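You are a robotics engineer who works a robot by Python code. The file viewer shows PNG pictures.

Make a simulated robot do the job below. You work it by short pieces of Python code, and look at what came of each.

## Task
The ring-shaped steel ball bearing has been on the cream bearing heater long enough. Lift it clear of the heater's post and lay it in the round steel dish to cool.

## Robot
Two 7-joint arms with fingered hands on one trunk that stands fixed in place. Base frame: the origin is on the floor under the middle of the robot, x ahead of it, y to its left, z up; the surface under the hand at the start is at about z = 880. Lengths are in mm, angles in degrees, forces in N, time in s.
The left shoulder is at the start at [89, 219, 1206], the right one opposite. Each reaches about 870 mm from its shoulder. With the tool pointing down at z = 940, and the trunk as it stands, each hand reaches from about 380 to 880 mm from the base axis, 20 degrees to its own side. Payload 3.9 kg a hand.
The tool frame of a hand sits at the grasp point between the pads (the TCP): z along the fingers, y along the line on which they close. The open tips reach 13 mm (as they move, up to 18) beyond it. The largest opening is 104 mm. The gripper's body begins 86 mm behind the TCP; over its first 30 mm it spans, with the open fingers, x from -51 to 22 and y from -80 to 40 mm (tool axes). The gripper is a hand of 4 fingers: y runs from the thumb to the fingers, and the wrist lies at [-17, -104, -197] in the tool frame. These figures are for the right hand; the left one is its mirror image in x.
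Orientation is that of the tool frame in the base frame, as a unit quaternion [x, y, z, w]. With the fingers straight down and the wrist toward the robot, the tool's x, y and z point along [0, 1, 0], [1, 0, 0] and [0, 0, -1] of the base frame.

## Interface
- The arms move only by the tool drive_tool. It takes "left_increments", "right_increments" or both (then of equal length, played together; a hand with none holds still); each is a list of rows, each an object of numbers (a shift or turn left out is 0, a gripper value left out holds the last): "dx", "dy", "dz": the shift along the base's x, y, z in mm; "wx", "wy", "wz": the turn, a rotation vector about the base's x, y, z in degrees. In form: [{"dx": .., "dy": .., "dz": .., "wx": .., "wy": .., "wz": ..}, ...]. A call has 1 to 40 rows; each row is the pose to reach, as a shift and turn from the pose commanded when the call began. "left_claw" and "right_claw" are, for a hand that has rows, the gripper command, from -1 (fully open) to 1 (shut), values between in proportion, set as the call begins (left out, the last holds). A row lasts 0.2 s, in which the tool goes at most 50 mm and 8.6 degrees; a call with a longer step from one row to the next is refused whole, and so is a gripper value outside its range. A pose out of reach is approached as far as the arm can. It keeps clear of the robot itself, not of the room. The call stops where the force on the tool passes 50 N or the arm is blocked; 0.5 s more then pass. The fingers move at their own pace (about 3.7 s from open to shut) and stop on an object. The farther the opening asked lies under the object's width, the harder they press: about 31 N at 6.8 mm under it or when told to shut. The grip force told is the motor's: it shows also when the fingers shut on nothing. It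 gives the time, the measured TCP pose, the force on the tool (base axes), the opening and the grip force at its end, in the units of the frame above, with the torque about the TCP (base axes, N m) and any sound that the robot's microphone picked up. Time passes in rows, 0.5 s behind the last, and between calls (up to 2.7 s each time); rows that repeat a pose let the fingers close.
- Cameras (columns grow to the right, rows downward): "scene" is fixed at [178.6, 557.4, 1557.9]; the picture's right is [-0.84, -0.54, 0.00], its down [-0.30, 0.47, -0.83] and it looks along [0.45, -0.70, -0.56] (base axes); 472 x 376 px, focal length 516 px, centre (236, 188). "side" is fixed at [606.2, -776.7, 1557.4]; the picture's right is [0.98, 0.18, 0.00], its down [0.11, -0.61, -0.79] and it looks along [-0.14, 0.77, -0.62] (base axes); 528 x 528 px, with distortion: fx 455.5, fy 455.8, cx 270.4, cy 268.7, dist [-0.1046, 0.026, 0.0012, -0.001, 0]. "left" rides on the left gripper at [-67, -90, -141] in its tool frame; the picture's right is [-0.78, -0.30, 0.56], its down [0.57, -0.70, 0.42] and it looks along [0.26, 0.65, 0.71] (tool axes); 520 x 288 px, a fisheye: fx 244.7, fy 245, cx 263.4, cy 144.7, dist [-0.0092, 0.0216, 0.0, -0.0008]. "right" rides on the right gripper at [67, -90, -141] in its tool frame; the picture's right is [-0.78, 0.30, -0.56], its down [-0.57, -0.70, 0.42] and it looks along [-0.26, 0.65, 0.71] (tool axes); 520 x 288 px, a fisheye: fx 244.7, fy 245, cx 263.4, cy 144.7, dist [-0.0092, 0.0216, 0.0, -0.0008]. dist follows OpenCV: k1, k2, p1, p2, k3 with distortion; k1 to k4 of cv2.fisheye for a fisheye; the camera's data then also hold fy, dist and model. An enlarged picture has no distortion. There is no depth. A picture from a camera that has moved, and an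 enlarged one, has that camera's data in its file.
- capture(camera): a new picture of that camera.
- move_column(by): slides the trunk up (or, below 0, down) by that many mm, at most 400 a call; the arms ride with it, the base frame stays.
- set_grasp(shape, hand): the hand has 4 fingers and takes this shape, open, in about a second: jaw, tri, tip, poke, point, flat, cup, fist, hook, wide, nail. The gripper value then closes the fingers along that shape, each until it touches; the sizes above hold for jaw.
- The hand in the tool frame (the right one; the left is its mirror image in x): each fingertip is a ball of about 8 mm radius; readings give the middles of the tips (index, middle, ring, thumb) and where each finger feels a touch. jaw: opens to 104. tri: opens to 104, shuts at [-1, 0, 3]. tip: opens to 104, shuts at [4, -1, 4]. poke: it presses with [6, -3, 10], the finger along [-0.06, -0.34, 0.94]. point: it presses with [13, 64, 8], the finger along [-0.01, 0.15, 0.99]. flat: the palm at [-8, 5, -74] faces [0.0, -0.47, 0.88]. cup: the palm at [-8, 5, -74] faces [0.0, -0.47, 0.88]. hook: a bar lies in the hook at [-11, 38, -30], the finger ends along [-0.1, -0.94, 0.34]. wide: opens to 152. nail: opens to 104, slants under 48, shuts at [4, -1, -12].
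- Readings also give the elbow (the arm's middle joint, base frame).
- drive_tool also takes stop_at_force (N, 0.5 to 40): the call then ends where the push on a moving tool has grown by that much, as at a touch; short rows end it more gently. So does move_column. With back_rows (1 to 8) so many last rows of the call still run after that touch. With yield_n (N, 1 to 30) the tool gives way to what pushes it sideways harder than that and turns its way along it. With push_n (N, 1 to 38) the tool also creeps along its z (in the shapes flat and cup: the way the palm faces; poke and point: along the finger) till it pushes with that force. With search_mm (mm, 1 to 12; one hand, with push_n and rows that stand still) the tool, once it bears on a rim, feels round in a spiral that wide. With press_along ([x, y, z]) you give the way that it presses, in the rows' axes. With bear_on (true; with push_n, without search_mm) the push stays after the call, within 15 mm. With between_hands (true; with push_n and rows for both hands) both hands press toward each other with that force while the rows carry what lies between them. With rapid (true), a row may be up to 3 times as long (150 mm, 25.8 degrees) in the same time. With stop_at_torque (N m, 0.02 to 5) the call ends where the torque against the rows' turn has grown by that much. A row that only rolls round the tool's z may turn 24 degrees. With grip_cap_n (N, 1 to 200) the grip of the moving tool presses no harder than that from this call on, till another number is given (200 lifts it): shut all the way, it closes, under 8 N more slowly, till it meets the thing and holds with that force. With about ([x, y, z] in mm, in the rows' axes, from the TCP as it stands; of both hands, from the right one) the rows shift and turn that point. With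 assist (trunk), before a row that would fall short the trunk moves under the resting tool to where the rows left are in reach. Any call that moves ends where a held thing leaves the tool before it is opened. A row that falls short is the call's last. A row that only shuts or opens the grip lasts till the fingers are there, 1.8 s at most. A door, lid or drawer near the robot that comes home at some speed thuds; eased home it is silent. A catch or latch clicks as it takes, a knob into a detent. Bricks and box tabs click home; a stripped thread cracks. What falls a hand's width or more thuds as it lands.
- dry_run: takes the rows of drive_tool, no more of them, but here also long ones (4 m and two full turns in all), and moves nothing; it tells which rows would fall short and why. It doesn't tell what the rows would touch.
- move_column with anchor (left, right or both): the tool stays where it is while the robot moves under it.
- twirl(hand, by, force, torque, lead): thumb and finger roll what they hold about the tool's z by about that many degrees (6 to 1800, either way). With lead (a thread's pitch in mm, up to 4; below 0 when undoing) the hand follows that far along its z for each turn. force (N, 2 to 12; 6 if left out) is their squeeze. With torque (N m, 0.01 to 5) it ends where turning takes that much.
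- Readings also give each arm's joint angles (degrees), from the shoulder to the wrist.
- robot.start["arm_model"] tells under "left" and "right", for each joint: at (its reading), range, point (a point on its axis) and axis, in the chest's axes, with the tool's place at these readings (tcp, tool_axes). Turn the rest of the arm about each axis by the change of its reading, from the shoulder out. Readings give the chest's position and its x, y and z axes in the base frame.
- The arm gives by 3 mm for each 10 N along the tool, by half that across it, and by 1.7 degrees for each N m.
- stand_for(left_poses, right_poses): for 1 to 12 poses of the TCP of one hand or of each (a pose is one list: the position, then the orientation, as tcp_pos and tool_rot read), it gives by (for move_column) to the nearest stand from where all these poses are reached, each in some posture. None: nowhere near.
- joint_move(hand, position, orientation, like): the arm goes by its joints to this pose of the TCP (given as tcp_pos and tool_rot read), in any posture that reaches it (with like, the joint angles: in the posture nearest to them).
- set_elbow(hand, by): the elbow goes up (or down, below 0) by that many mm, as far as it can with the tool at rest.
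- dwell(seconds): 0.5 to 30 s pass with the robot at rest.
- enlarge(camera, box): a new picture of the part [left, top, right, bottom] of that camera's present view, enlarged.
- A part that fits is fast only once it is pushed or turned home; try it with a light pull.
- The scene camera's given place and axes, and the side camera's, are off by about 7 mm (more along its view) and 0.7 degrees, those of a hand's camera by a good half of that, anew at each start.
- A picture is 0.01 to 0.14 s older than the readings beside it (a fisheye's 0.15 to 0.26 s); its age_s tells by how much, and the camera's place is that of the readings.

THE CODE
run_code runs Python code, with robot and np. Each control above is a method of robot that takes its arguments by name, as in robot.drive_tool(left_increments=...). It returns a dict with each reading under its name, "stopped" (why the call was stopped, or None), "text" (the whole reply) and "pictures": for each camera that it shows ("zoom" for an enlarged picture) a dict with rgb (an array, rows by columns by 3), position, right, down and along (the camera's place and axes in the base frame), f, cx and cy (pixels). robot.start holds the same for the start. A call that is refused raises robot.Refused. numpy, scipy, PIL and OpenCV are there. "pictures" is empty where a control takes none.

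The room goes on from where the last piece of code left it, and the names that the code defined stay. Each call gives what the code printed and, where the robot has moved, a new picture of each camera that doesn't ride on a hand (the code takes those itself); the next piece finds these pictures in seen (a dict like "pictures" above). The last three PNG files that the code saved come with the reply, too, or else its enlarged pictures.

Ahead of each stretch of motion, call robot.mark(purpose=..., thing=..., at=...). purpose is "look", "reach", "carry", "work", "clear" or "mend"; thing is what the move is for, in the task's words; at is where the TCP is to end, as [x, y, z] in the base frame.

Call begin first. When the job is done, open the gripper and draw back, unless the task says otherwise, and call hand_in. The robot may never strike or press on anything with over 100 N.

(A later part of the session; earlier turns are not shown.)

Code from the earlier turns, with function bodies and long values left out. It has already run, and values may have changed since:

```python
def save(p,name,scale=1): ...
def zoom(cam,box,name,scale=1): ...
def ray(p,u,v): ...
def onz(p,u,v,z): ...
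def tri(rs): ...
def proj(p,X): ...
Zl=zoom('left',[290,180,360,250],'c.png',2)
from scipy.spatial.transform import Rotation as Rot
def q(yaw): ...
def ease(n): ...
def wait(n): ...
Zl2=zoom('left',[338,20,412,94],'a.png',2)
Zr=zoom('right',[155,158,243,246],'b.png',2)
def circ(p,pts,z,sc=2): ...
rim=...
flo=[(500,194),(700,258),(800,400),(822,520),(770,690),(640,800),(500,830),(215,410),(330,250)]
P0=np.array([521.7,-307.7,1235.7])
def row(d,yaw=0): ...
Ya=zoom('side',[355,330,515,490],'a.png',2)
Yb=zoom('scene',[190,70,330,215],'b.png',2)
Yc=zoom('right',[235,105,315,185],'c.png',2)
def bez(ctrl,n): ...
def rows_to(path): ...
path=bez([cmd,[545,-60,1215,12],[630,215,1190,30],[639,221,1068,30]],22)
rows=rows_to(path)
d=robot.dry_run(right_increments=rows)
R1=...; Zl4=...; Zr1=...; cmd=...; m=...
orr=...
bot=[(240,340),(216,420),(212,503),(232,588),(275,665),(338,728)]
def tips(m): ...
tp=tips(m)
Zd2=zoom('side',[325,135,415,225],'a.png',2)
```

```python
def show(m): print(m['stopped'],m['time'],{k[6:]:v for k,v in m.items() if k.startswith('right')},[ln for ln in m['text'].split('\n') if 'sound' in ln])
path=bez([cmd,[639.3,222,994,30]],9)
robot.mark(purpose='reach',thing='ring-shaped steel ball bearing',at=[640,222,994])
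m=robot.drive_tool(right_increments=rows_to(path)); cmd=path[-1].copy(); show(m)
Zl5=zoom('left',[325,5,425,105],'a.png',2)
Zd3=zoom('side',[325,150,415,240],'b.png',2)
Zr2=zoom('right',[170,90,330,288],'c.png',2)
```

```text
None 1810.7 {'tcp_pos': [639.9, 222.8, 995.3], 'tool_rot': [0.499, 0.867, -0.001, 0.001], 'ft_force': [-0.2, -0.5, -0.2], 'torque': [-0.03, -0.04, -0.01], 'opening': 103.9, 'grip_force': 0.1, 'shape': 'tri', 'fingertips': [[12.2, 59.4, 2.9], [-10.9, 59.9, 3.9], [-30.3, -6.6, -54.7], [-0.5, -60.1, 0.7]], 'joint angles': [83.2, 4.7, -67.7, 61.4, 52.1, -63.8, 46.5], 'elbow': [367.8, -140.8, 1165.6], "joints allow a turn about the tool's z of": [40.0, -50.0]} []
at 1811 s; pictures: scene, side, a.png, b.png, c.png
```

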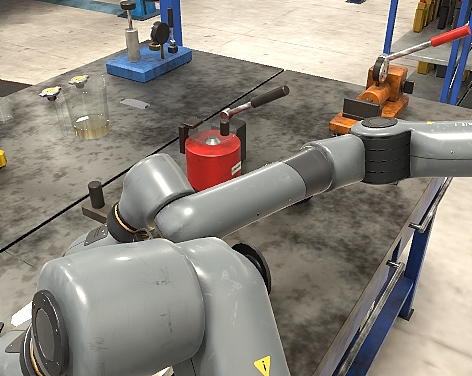

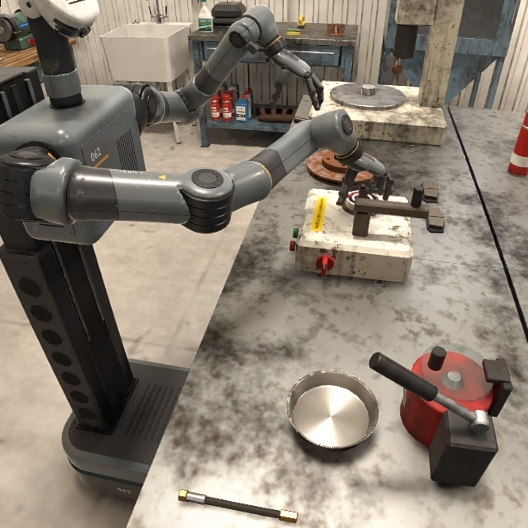

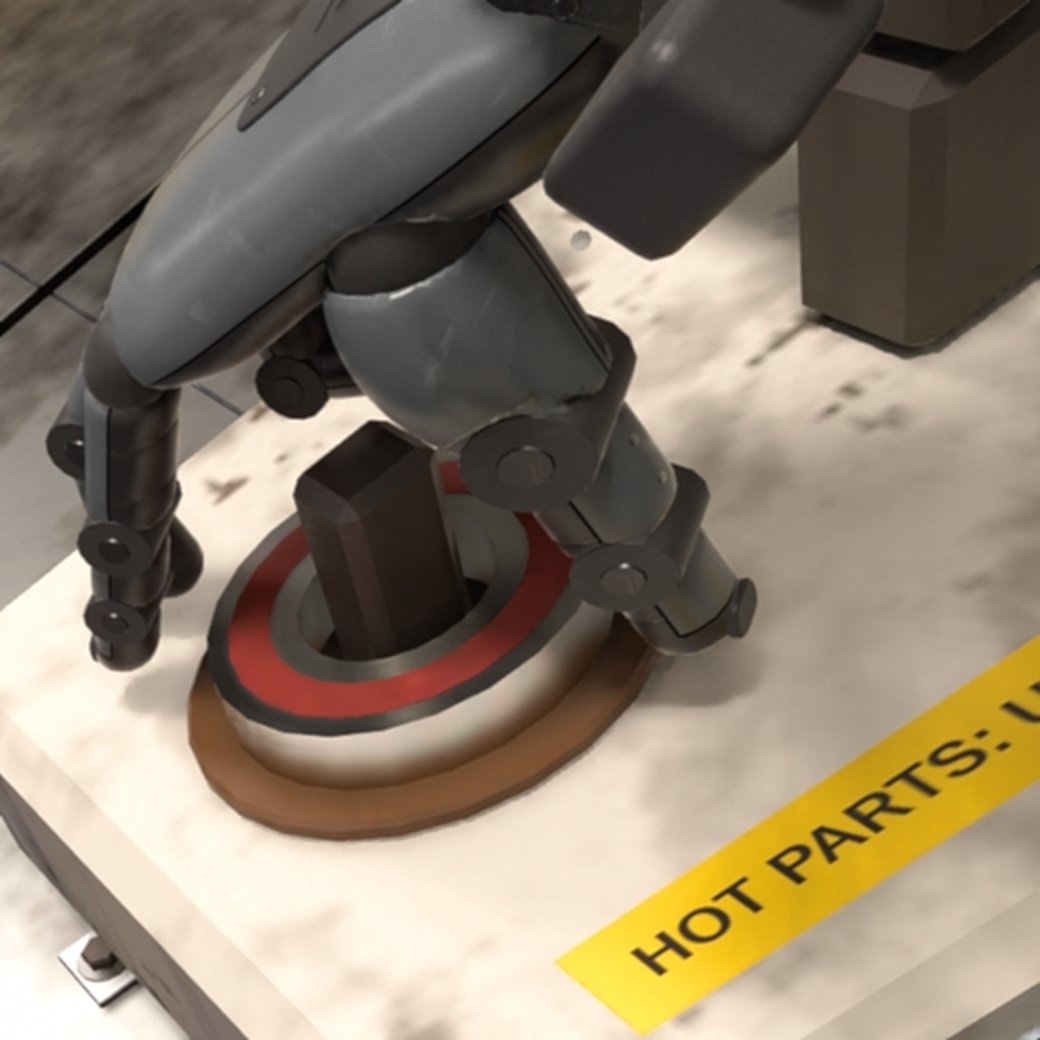

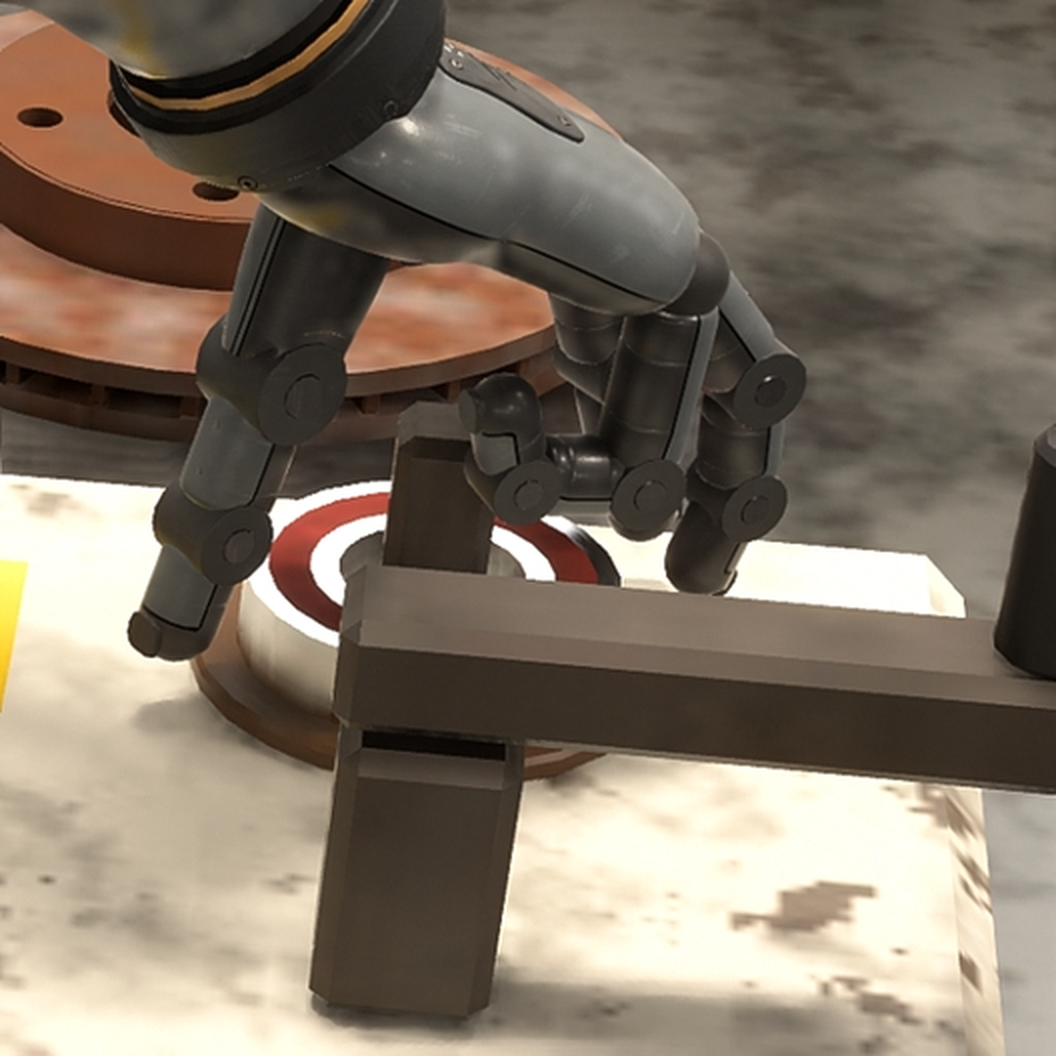

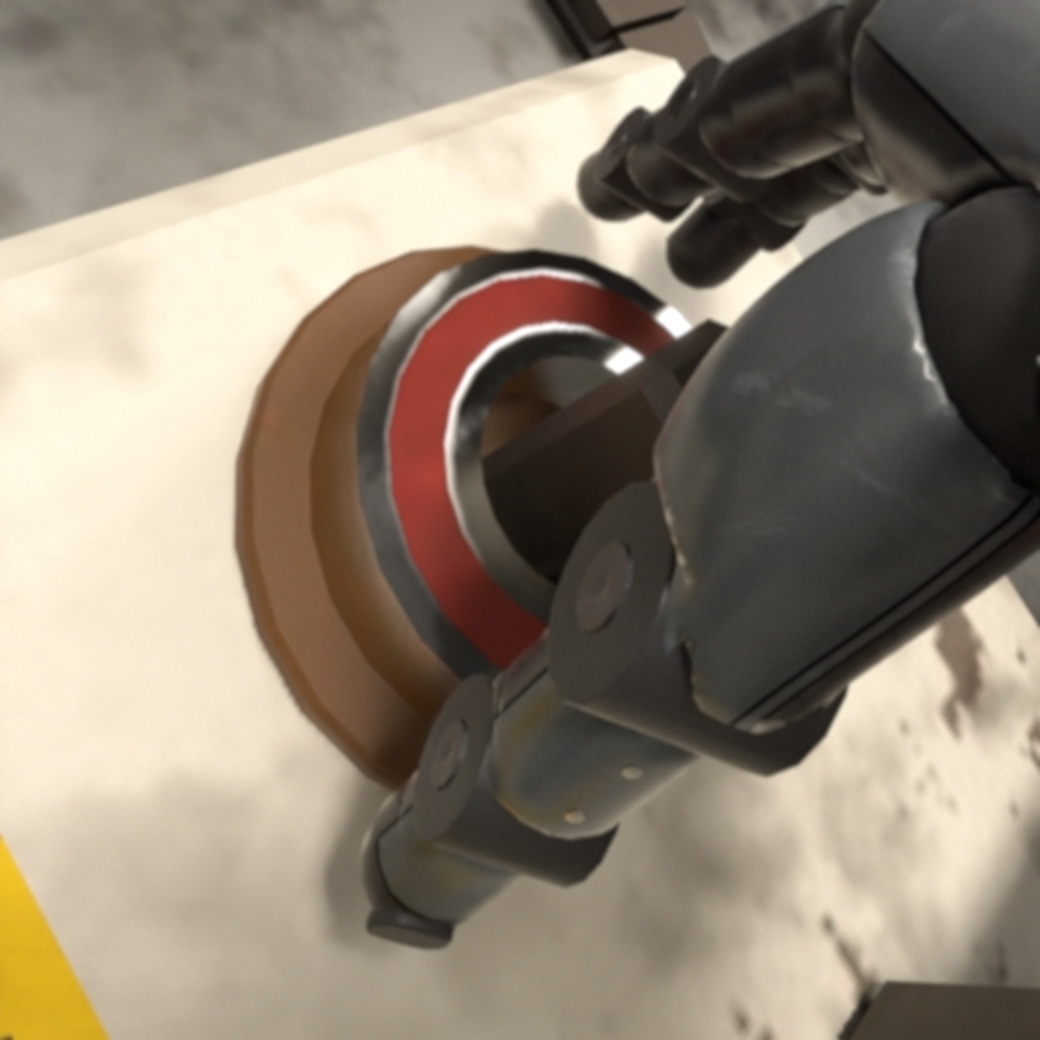

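```python
robot.mark(purpose='reach',thing='ring-shaped steel ball bearing',at=[640,222,991])
m=robot.drive_tool(right_increments=[dict(dz=-2)]+[dict(dz=-4)]*7,right_claw=1); cmd[2]-=4; show(m); print(tips(m))
Zl5=zoom('left',[325,5,425,105],'a.png',2)
Zd3=zoom('side',[325,150,415,240],'b.png',2)
Zr2=zoom('right',[170,90,330,288],'c.png',2)
```

```text
None 1812.8 {'tcp_pos': [639.8, 221.1, 990.0], 'tool_rot': [0.499, 0.867, -0.001, 0.0], 'ft_force': [-1.5, 0.3, 0.6], 'mean force': [-0.27, 0.1, -0.17], 'torque': [-0.05, 0.12, 0.0], 'opening': 63.0, 'grip_force': 31.2, 'shape': 'tri', 'fingertips': [[11.3, 43.5, 4.2], [-11.5, 42.2, 4.0], [-30.5, -7.1, -60.3], [-0.8, -40.5, 3.1]], 'touch': [[8.4, 40.0, 3.9], [-11.2, 37.9, 3.3], None, [-1.0, -36.1, 2.9]], 'joint angles': [82.7, 4.7, -67.9, 61.7, 51.8, -63.8, 46.7], 'elbow': [366.6, -136.0, 1164.5], "joints allow a turn about the tool's z of": [40.0, -50.0]} []
[[ 671.7  252.7  985.7]
 [ 682.1  232.3  985.9]
 [ 649.   191.3 1050.3]
 [ 605.2  200.1  987. ]]
at 1813 s; pictures: scene, side, a.png, b.png, c.png
```

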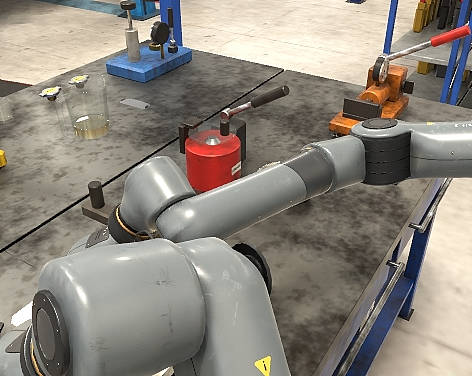

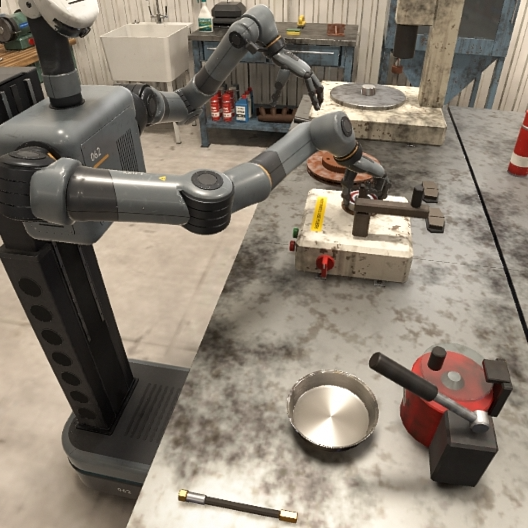

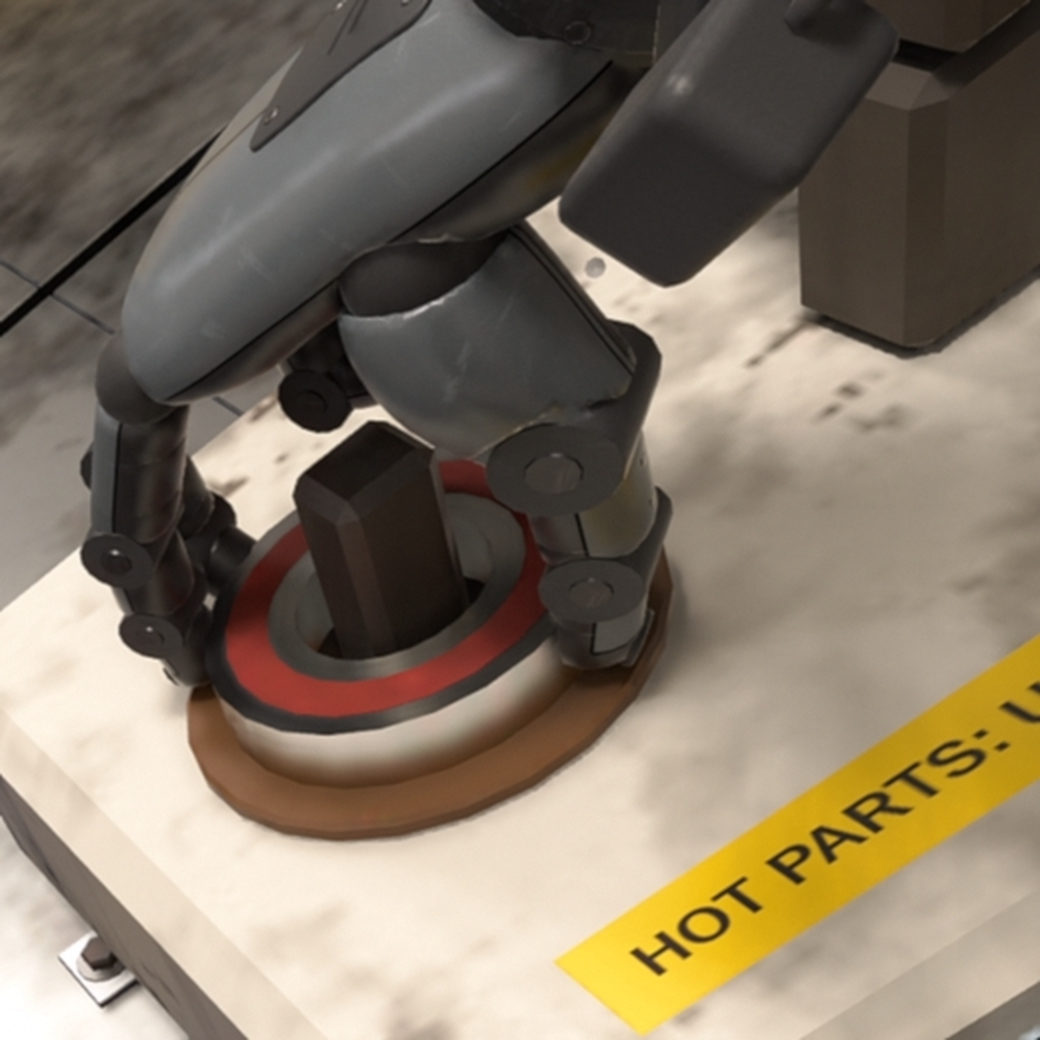

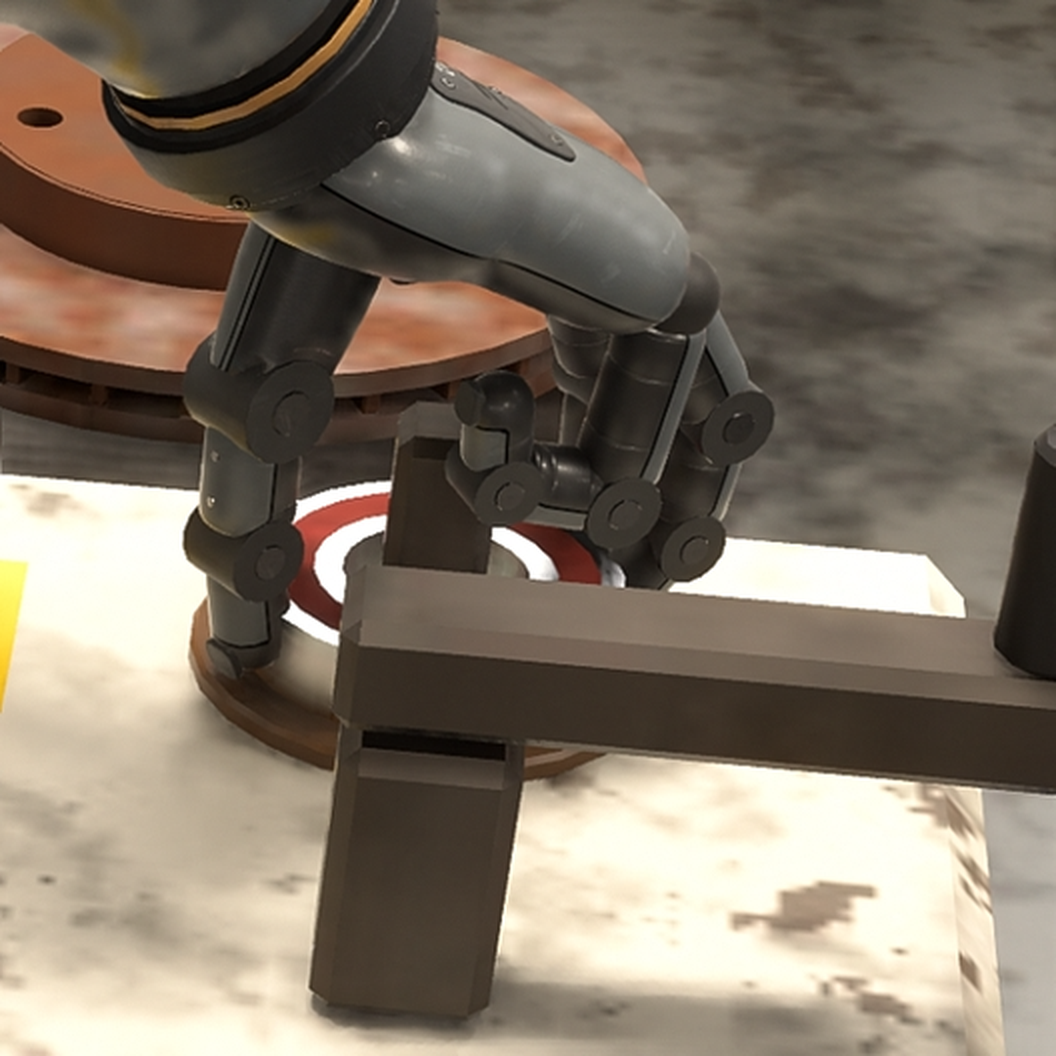

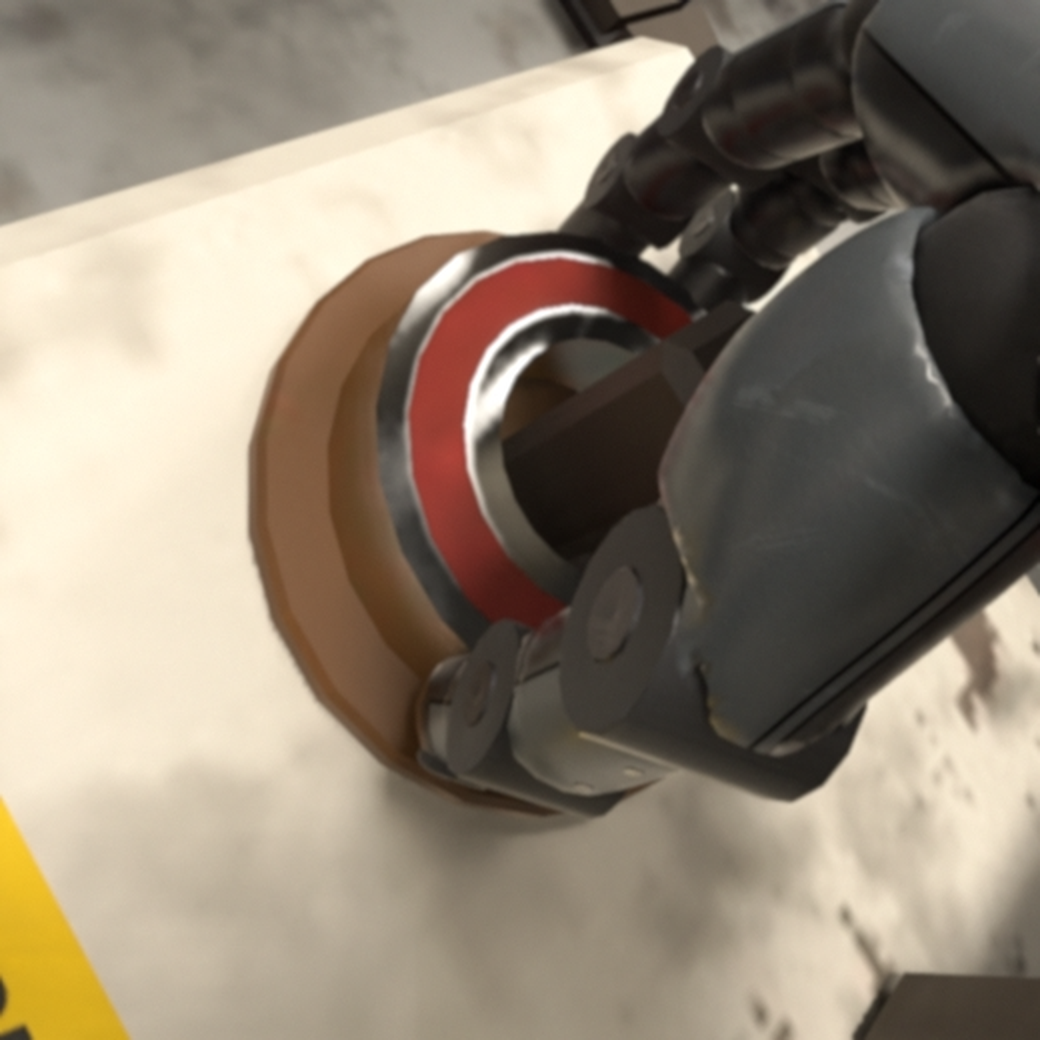

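```python
path=bez([cmd,[cmd[0],cmd[1],1090,30]],10)
robot.mark(purpose='carry',thing='ring-shaped steel ball bearing',at=[640,222,1090])
m=robot.drive_tool(right_increments=rows_to(path)); cmd=path[-1].copy(); show(m)
Zd3=zoom('side',[320,125,420,225],'a.png',2)
Zr3=zoom('right',[170,90,330,288],'b.png',2)
Ds=zoom('side',[275,355,395,465],'c.png',2)
for yawE in (0,10,20):
    path=bez([cmd,[560,150,1125,28],[540,-120,1100,yawE+5],[560,-300,955,yawE],[622,-333,960,yawE]],24)
    print(yawE,robot.dry_run(right_increments=rows_to(np.r_[path,[[622,-333,896,yawE]]]))['text'])
print(path)
```

```text
None 1815.3 {'tcp_pos': [640.8, 221.5, 1090.0], 'tool_rot': [0.499, 0.867, 0.0, 0.0], 'ft_force': [-0.8, -0.7, -3.5], 'torque': [-0.02, 0.01, 0.0], 'opening': 62.0, 'grip_force': 31.3, 'shape': 'tri', 'fingertips': [[11.3, 43.5, 4.2], [-11.5, 42.2, 4.0], [-30.2, -4.3, -64.5], [1.0, -40.5, 2.8]], 'touch': [[7.9, 39.9, 4.0], [-11.1, 36.4, 4.1], None, [-0.2, -35.6, 3.2]], 'joint angles': [91.9, 6.2, -61.5, 60.7, 58.6, -71.2, 43.0], 'elbow': [367.3, -131.0, 1210.5], "joints allow a turn about the tool's z of": [40.0, -50.0]} []
0 every row is in reach
right fingertips at the last pose, as now bent (base frame): [[666.0, -323.0, 893.0], [664.0, -345.0, 893.0], [618.0, -364.0, 961.0], [581.0, -333.0, 894.0]]
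10 every row is in reach
right fingertips at the last pose, as now bent (base frame): [[663.0, -315.0, 893.0], [665.0, -337.0, 893.0], [623.0, -364.0, 961.0], [581.0, -340.0, 894.0]]
20 every row is in reach
right fingertips at the last pose, as now bent (base frame): [[659.0, -308.0, 893.0], [665.0, -330.0, 893.0], [628.0, -363.0, 961.0], [583.0, -347.0, 894.0]]
[[ 637.5  220.3 1090.8   30. ]
 [ 632.3  214.9 1093.    29.8]
 [ 624.5  205.1 1096.    29.6]
 [ 615.3  190.3 1099.1   29.3]
 [ 605.5  170.5 1101.4   28.9]
 [ 595.9  146.  1102.5   28.5]
 [ 587.1  117.2 1101.8   28. ]
 [ 579.4   84.9 1099.2   27.5]
 [ 572.9   49.9 1094.6   26.9]
 [ 567.8   13.  1087.8   26.3]
 [ 564.2  -25.1 1079.1   25.6]
 [ 562.   -63.6 1068.6   25. ]
 [ 561.3 -101.7 1056.6   24.3]
 [ 562.  -138.6 1043.4   23.6]
 [ 564.2 -173.9 1029.5   22.9]
 [ 567.9 -206.7 1015.5   22.3]
 [ 572.9 -236.6 1001.7   21.7]
 [ 579.3 -263.1  989.    21.2]
 [ 586.9 -285.8  977.9   20.7]
 [ 595.5 -304.2  969.1   20.4]
 [ 604.7 -318.1  963.2   20.2]
 [ 613.4 -327.1  960.4   20. ]
 [ 619.7 -331.7  959.9   20. ]
 [ 622.  -333.   960.    20. ]]
at 1815 s; pictures: scene, side, a.png, b.png, c.png
```

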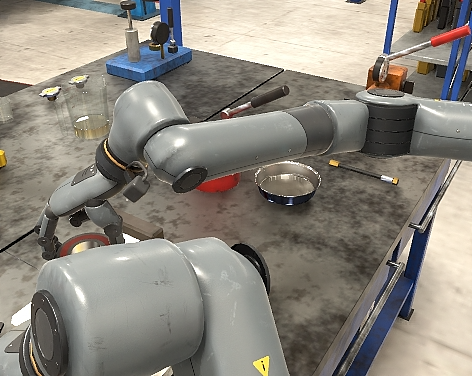

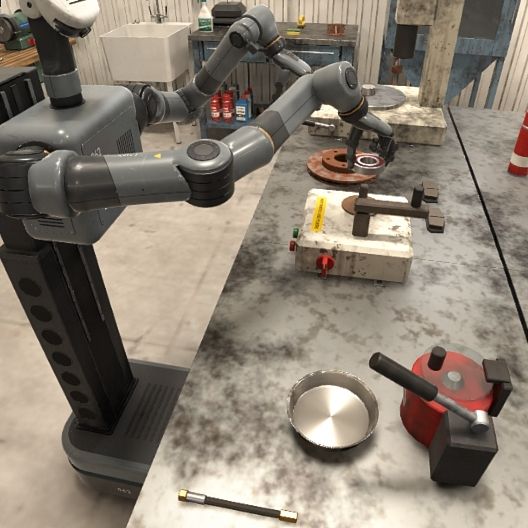

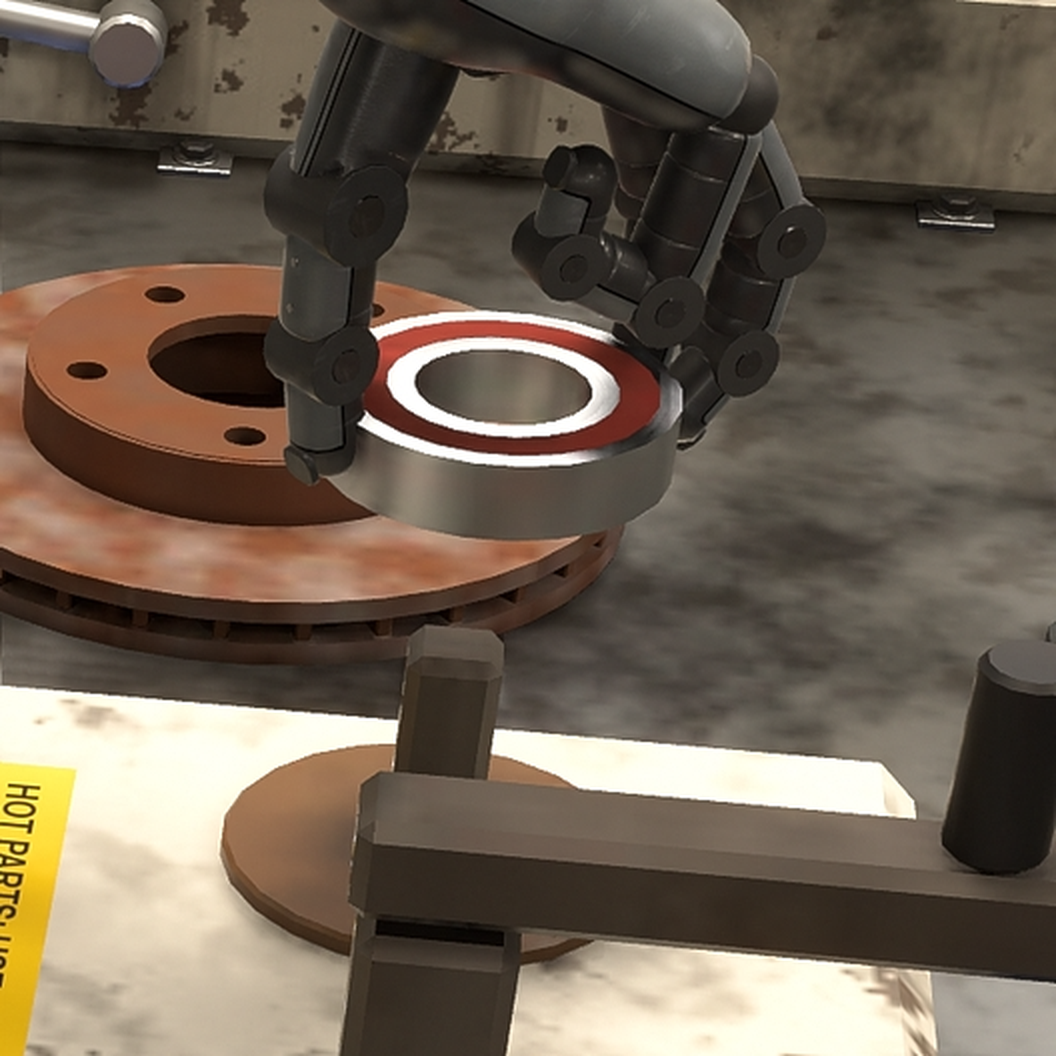

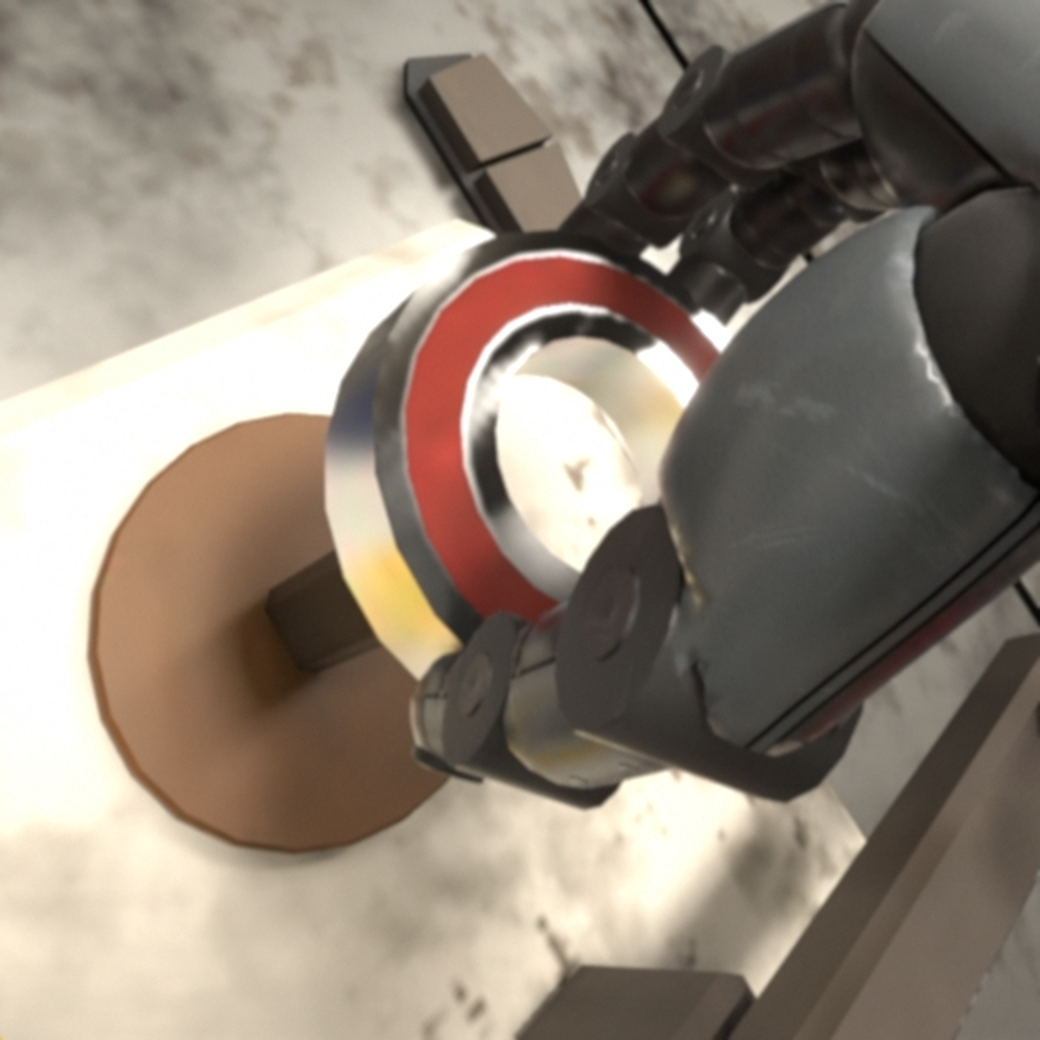

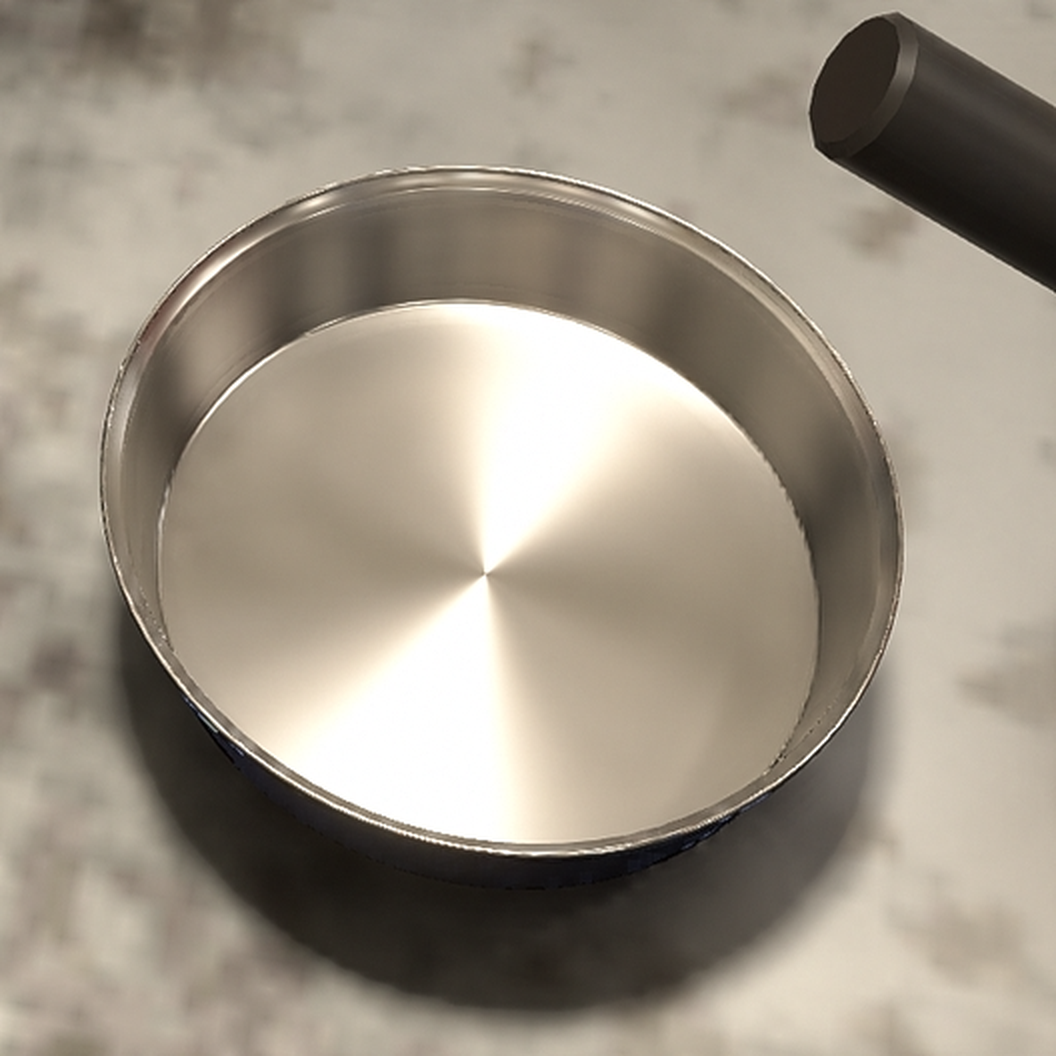

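```python
path=bez([cmd,[560,150,1125,28],[545,-120,1100,8],[565,-305,948,3],[623,-334,951,3]],24)
rows=rows_to(path); d=robot.dry_run(right_increments=rows)
if 'every row is in reach' in d['text']:
    robot.mark(purpose='carry',thing='ring-shaped steel ball bearing',at=[623,-334,896])
    m=robot.drive_tool(right_increments=rows); cmd=path[-1].copy(); show(m)
    Ds2=zoom('side',[265,320,415,470],'a.png',2)
    Dc2=zoom('scene',[225,90,350,215],'b.png',2)
    Dr2=zoom('right',[130,90,330,288],'c.png',2)
    tp=tips(m); print(proj(Ds2,tp)*2,proj(Dc2,tp)*2)
else: print(d['text'])
```

```text
None 1821.1 {'tcp_pos': [623.5, -335.1, 951.0], 'tool_rot': [0.688, 0.726, -0.001, 0.002], 'ft_force': [0.1, 0.1, -4.0], 'torque': [0.03, 0.01, 0.0], 'opening': 60.8, 'grip_force': 30.9, 'shape': 'tri', 'fingertips': [[11.3, 43.5, 4.2], [-11.5, 42.2, 4.0], [-30.2, -4.3, -64.5], [0.4, -40.7, 2.9]], 'touch': [[8.2, 39.8, 4.4], [-11.1, 36.6, 4.1], None, [-0.3, -35.5, 2.4]], 'joint angles': [37.8, 79.2, -44.9, 108.6, 57.6, -53.7, 42.5], 'elbow': [191.3, -487.7, 1164.6], "joints allow a turn about the tool's z of": [150.0, -120.0]} []
[[651.9 547.8]
 [648.6 630.4]
 [466.8 489.2]
 [288.6 543.9]] [[343.3 445. ]
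 [373.5 418.3]
 [516.3 268.5]
 [560.5 488. ]]
at 1821 s; pictures: scene, side, a.png, b.png, c.png
```

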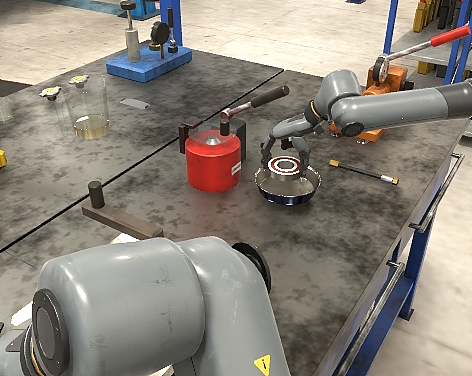

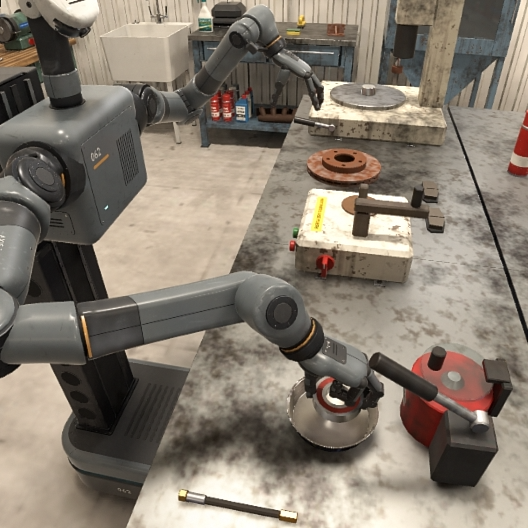

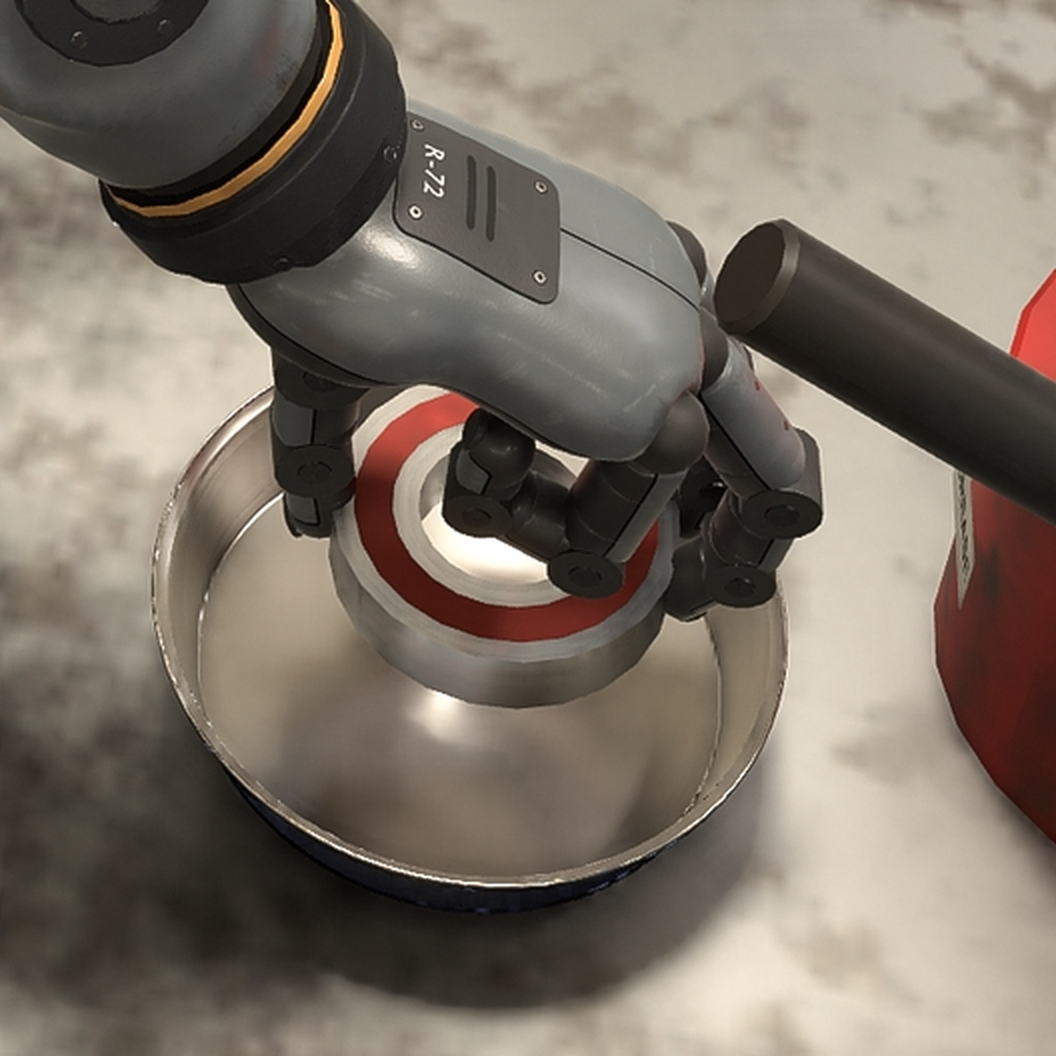

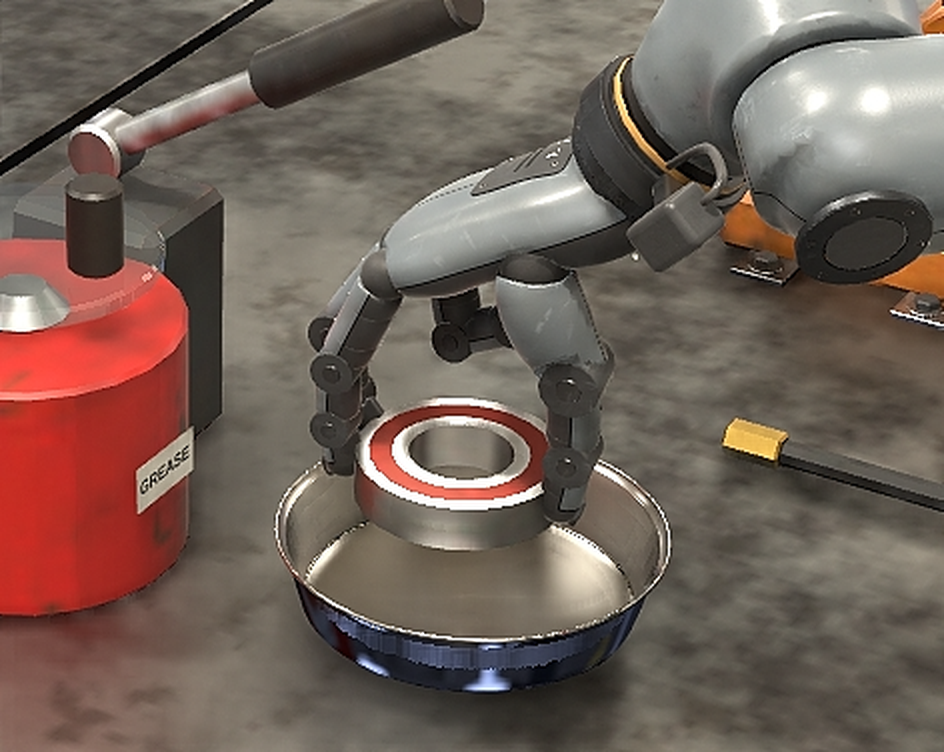

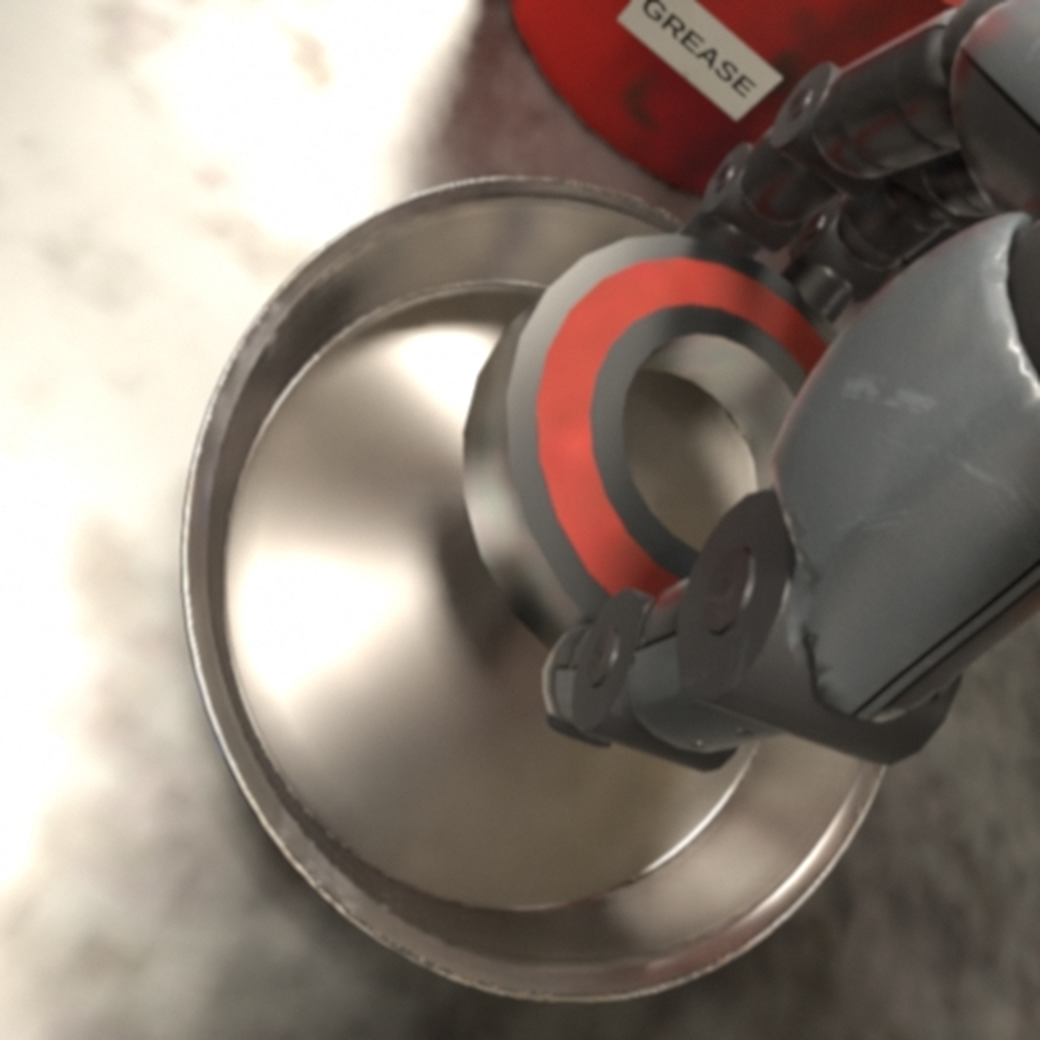

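```python
rim2=[(510,175),(660,207),(370,218),(270,300),(200,440),(181,570),(215,740),(310,885),(430,968),(580,1002),(740,952),(850,840)]
flo2=[(500,282),(400,303),(300,365),(240,480),(226,590),(260,740),(360,858),(520,909),(650,872),(735,785)]
for z in (912,916,920,924): print('rim',z,circ(Dr2,rim2,z),circ(Zr,rim,z))
for z in (878,882,886): print('floor',z,circ(Dr2,flo2,z),circ(Zr,flo,z))
b2=[(680,234),(630,238),(585,256),(546,290),(519,338),(506,402),(511,475),(540,550),(584,612)]
print('bearing',circ(Dr2,b2,955))
rs=[(470,166),(700,230),(850,380),(905,550),(840,730),(700,825),(540,857),(330,808),(180,690),(100,480),(170,290),(300,198)]
bs=[(330,508),(340,560),(395,625),(480,656),(570,652),(640,608),(673,545),(420,382),(365,420)]
print('side rim',circ(Ds,rs,919),'bearing',circ(Ds2,bs,955))
```

```text
rim 912 (array([ 625.2, -336.3]), np.float64(157.3), 0.33) (array([ 625.7, -334.3]), np.float64(152.7), 0.64)
rim 916 (array([ 623. , -334.8]), np.float64(153.7), 0.32) (array([ 624. , -333.5]), np.float64(151.4), 0.64)
rim 920 (array([ 620.9, -333.4]), np.float64(150.2), 0.32) (array([ 622.4, -332.7]), np.float64(150.1), 0.63)
rim 924 (array([ 618.8, -332. ]), np.float64(146.7), 0.31) (array([ 620.7, -331.9]), np.float64(148.8), 0.63)
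floor 878 (array([ 626.5, -337.2]), np.float64(135.1), 0.4) (array([ 627.9, -335.1]), np.float64(130.6), 0.23)
floor 882 (array([ 624.7, -336. ]), np.float64(132.5), 0.4) (array([ 626.4, -334.3]), np.float64(129.6), 0.23)
floor 886 (array([ 622.9, -334.7]), np.float64(130.0), 0.39) (array([ 624.8, -333.6]), np.float64(128.6), 0.23)
bearing (array([ 625.4, -331.5]), np.float64(78.7), 0.15)
side rim (array([ 625.5, -321.8]), np.float64(152.2), 0.4) bearing (array([ 629.9, -324. ]), np.float64(79.4), 0.6)
at 1821 s; pictures: none, as the robot has not moved
```

```python
zs=list(np.arange(946,905,-5))+[903,900.5]+list(np.arange(899,890,-1.2))
rows=[dict(dx=-5*min(1,(i+1)/4),dz=float(z-cmd[2])) for i,z in enumerate(zs)]
robot.mark(purpose='carry',thing='ring-shaped steel ball bearing',at=[618,-334,896])
m=robot.drive_tool(right_increments=rows,stop_at_force=3.5); show(m)
Ds2=zoom('side',[265,320,415,470],'a.png',2)
Dc2=zoom('scene',[235,115,340,215],'b.png',2)
Dr3=zoom('right',[130,90,330,288],'c.png',2)
```

```text
stopped in row 11 (right hand): the force on the tool changed by as much as was asked; the commanded pose now lies on the row's line, as far along as the tool got 1823.7 {'tcp_pos': [616.5, -334.4, 907.9], 'tool_rot': [0.688, 0.726, -0.002, 0.0], 'ft_force': [-0.1, 0.4, -0.4], 'torque': [0.07, 0.09, -0.01], 'opening': 60.7, 'grip_force': 31.5, 'shape': 'tri', 'fingertips': [[11.3, 43.5, 4.2], [-11.5, 42.2, 4.0], [-30.2, -4.3, -64.5], [0.4, -40.7, 2.9]], 'touch': [[8.0, 40.3, 4.1], [-11.2, 38.2, 3.2], None, [-0.1, -36.0, 3.0]], 'joint angles': [33.8, 77.1, -46.5, 107.6, 52.2, -50.0, 44.4], 'elbow': [188.7, -488.1, 1150.6], "joints allow a turn about the tool's z of": [140.0, -120.0]} []
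at 1824 s; pictures: scene, side, a.png, b.png, c.png
```

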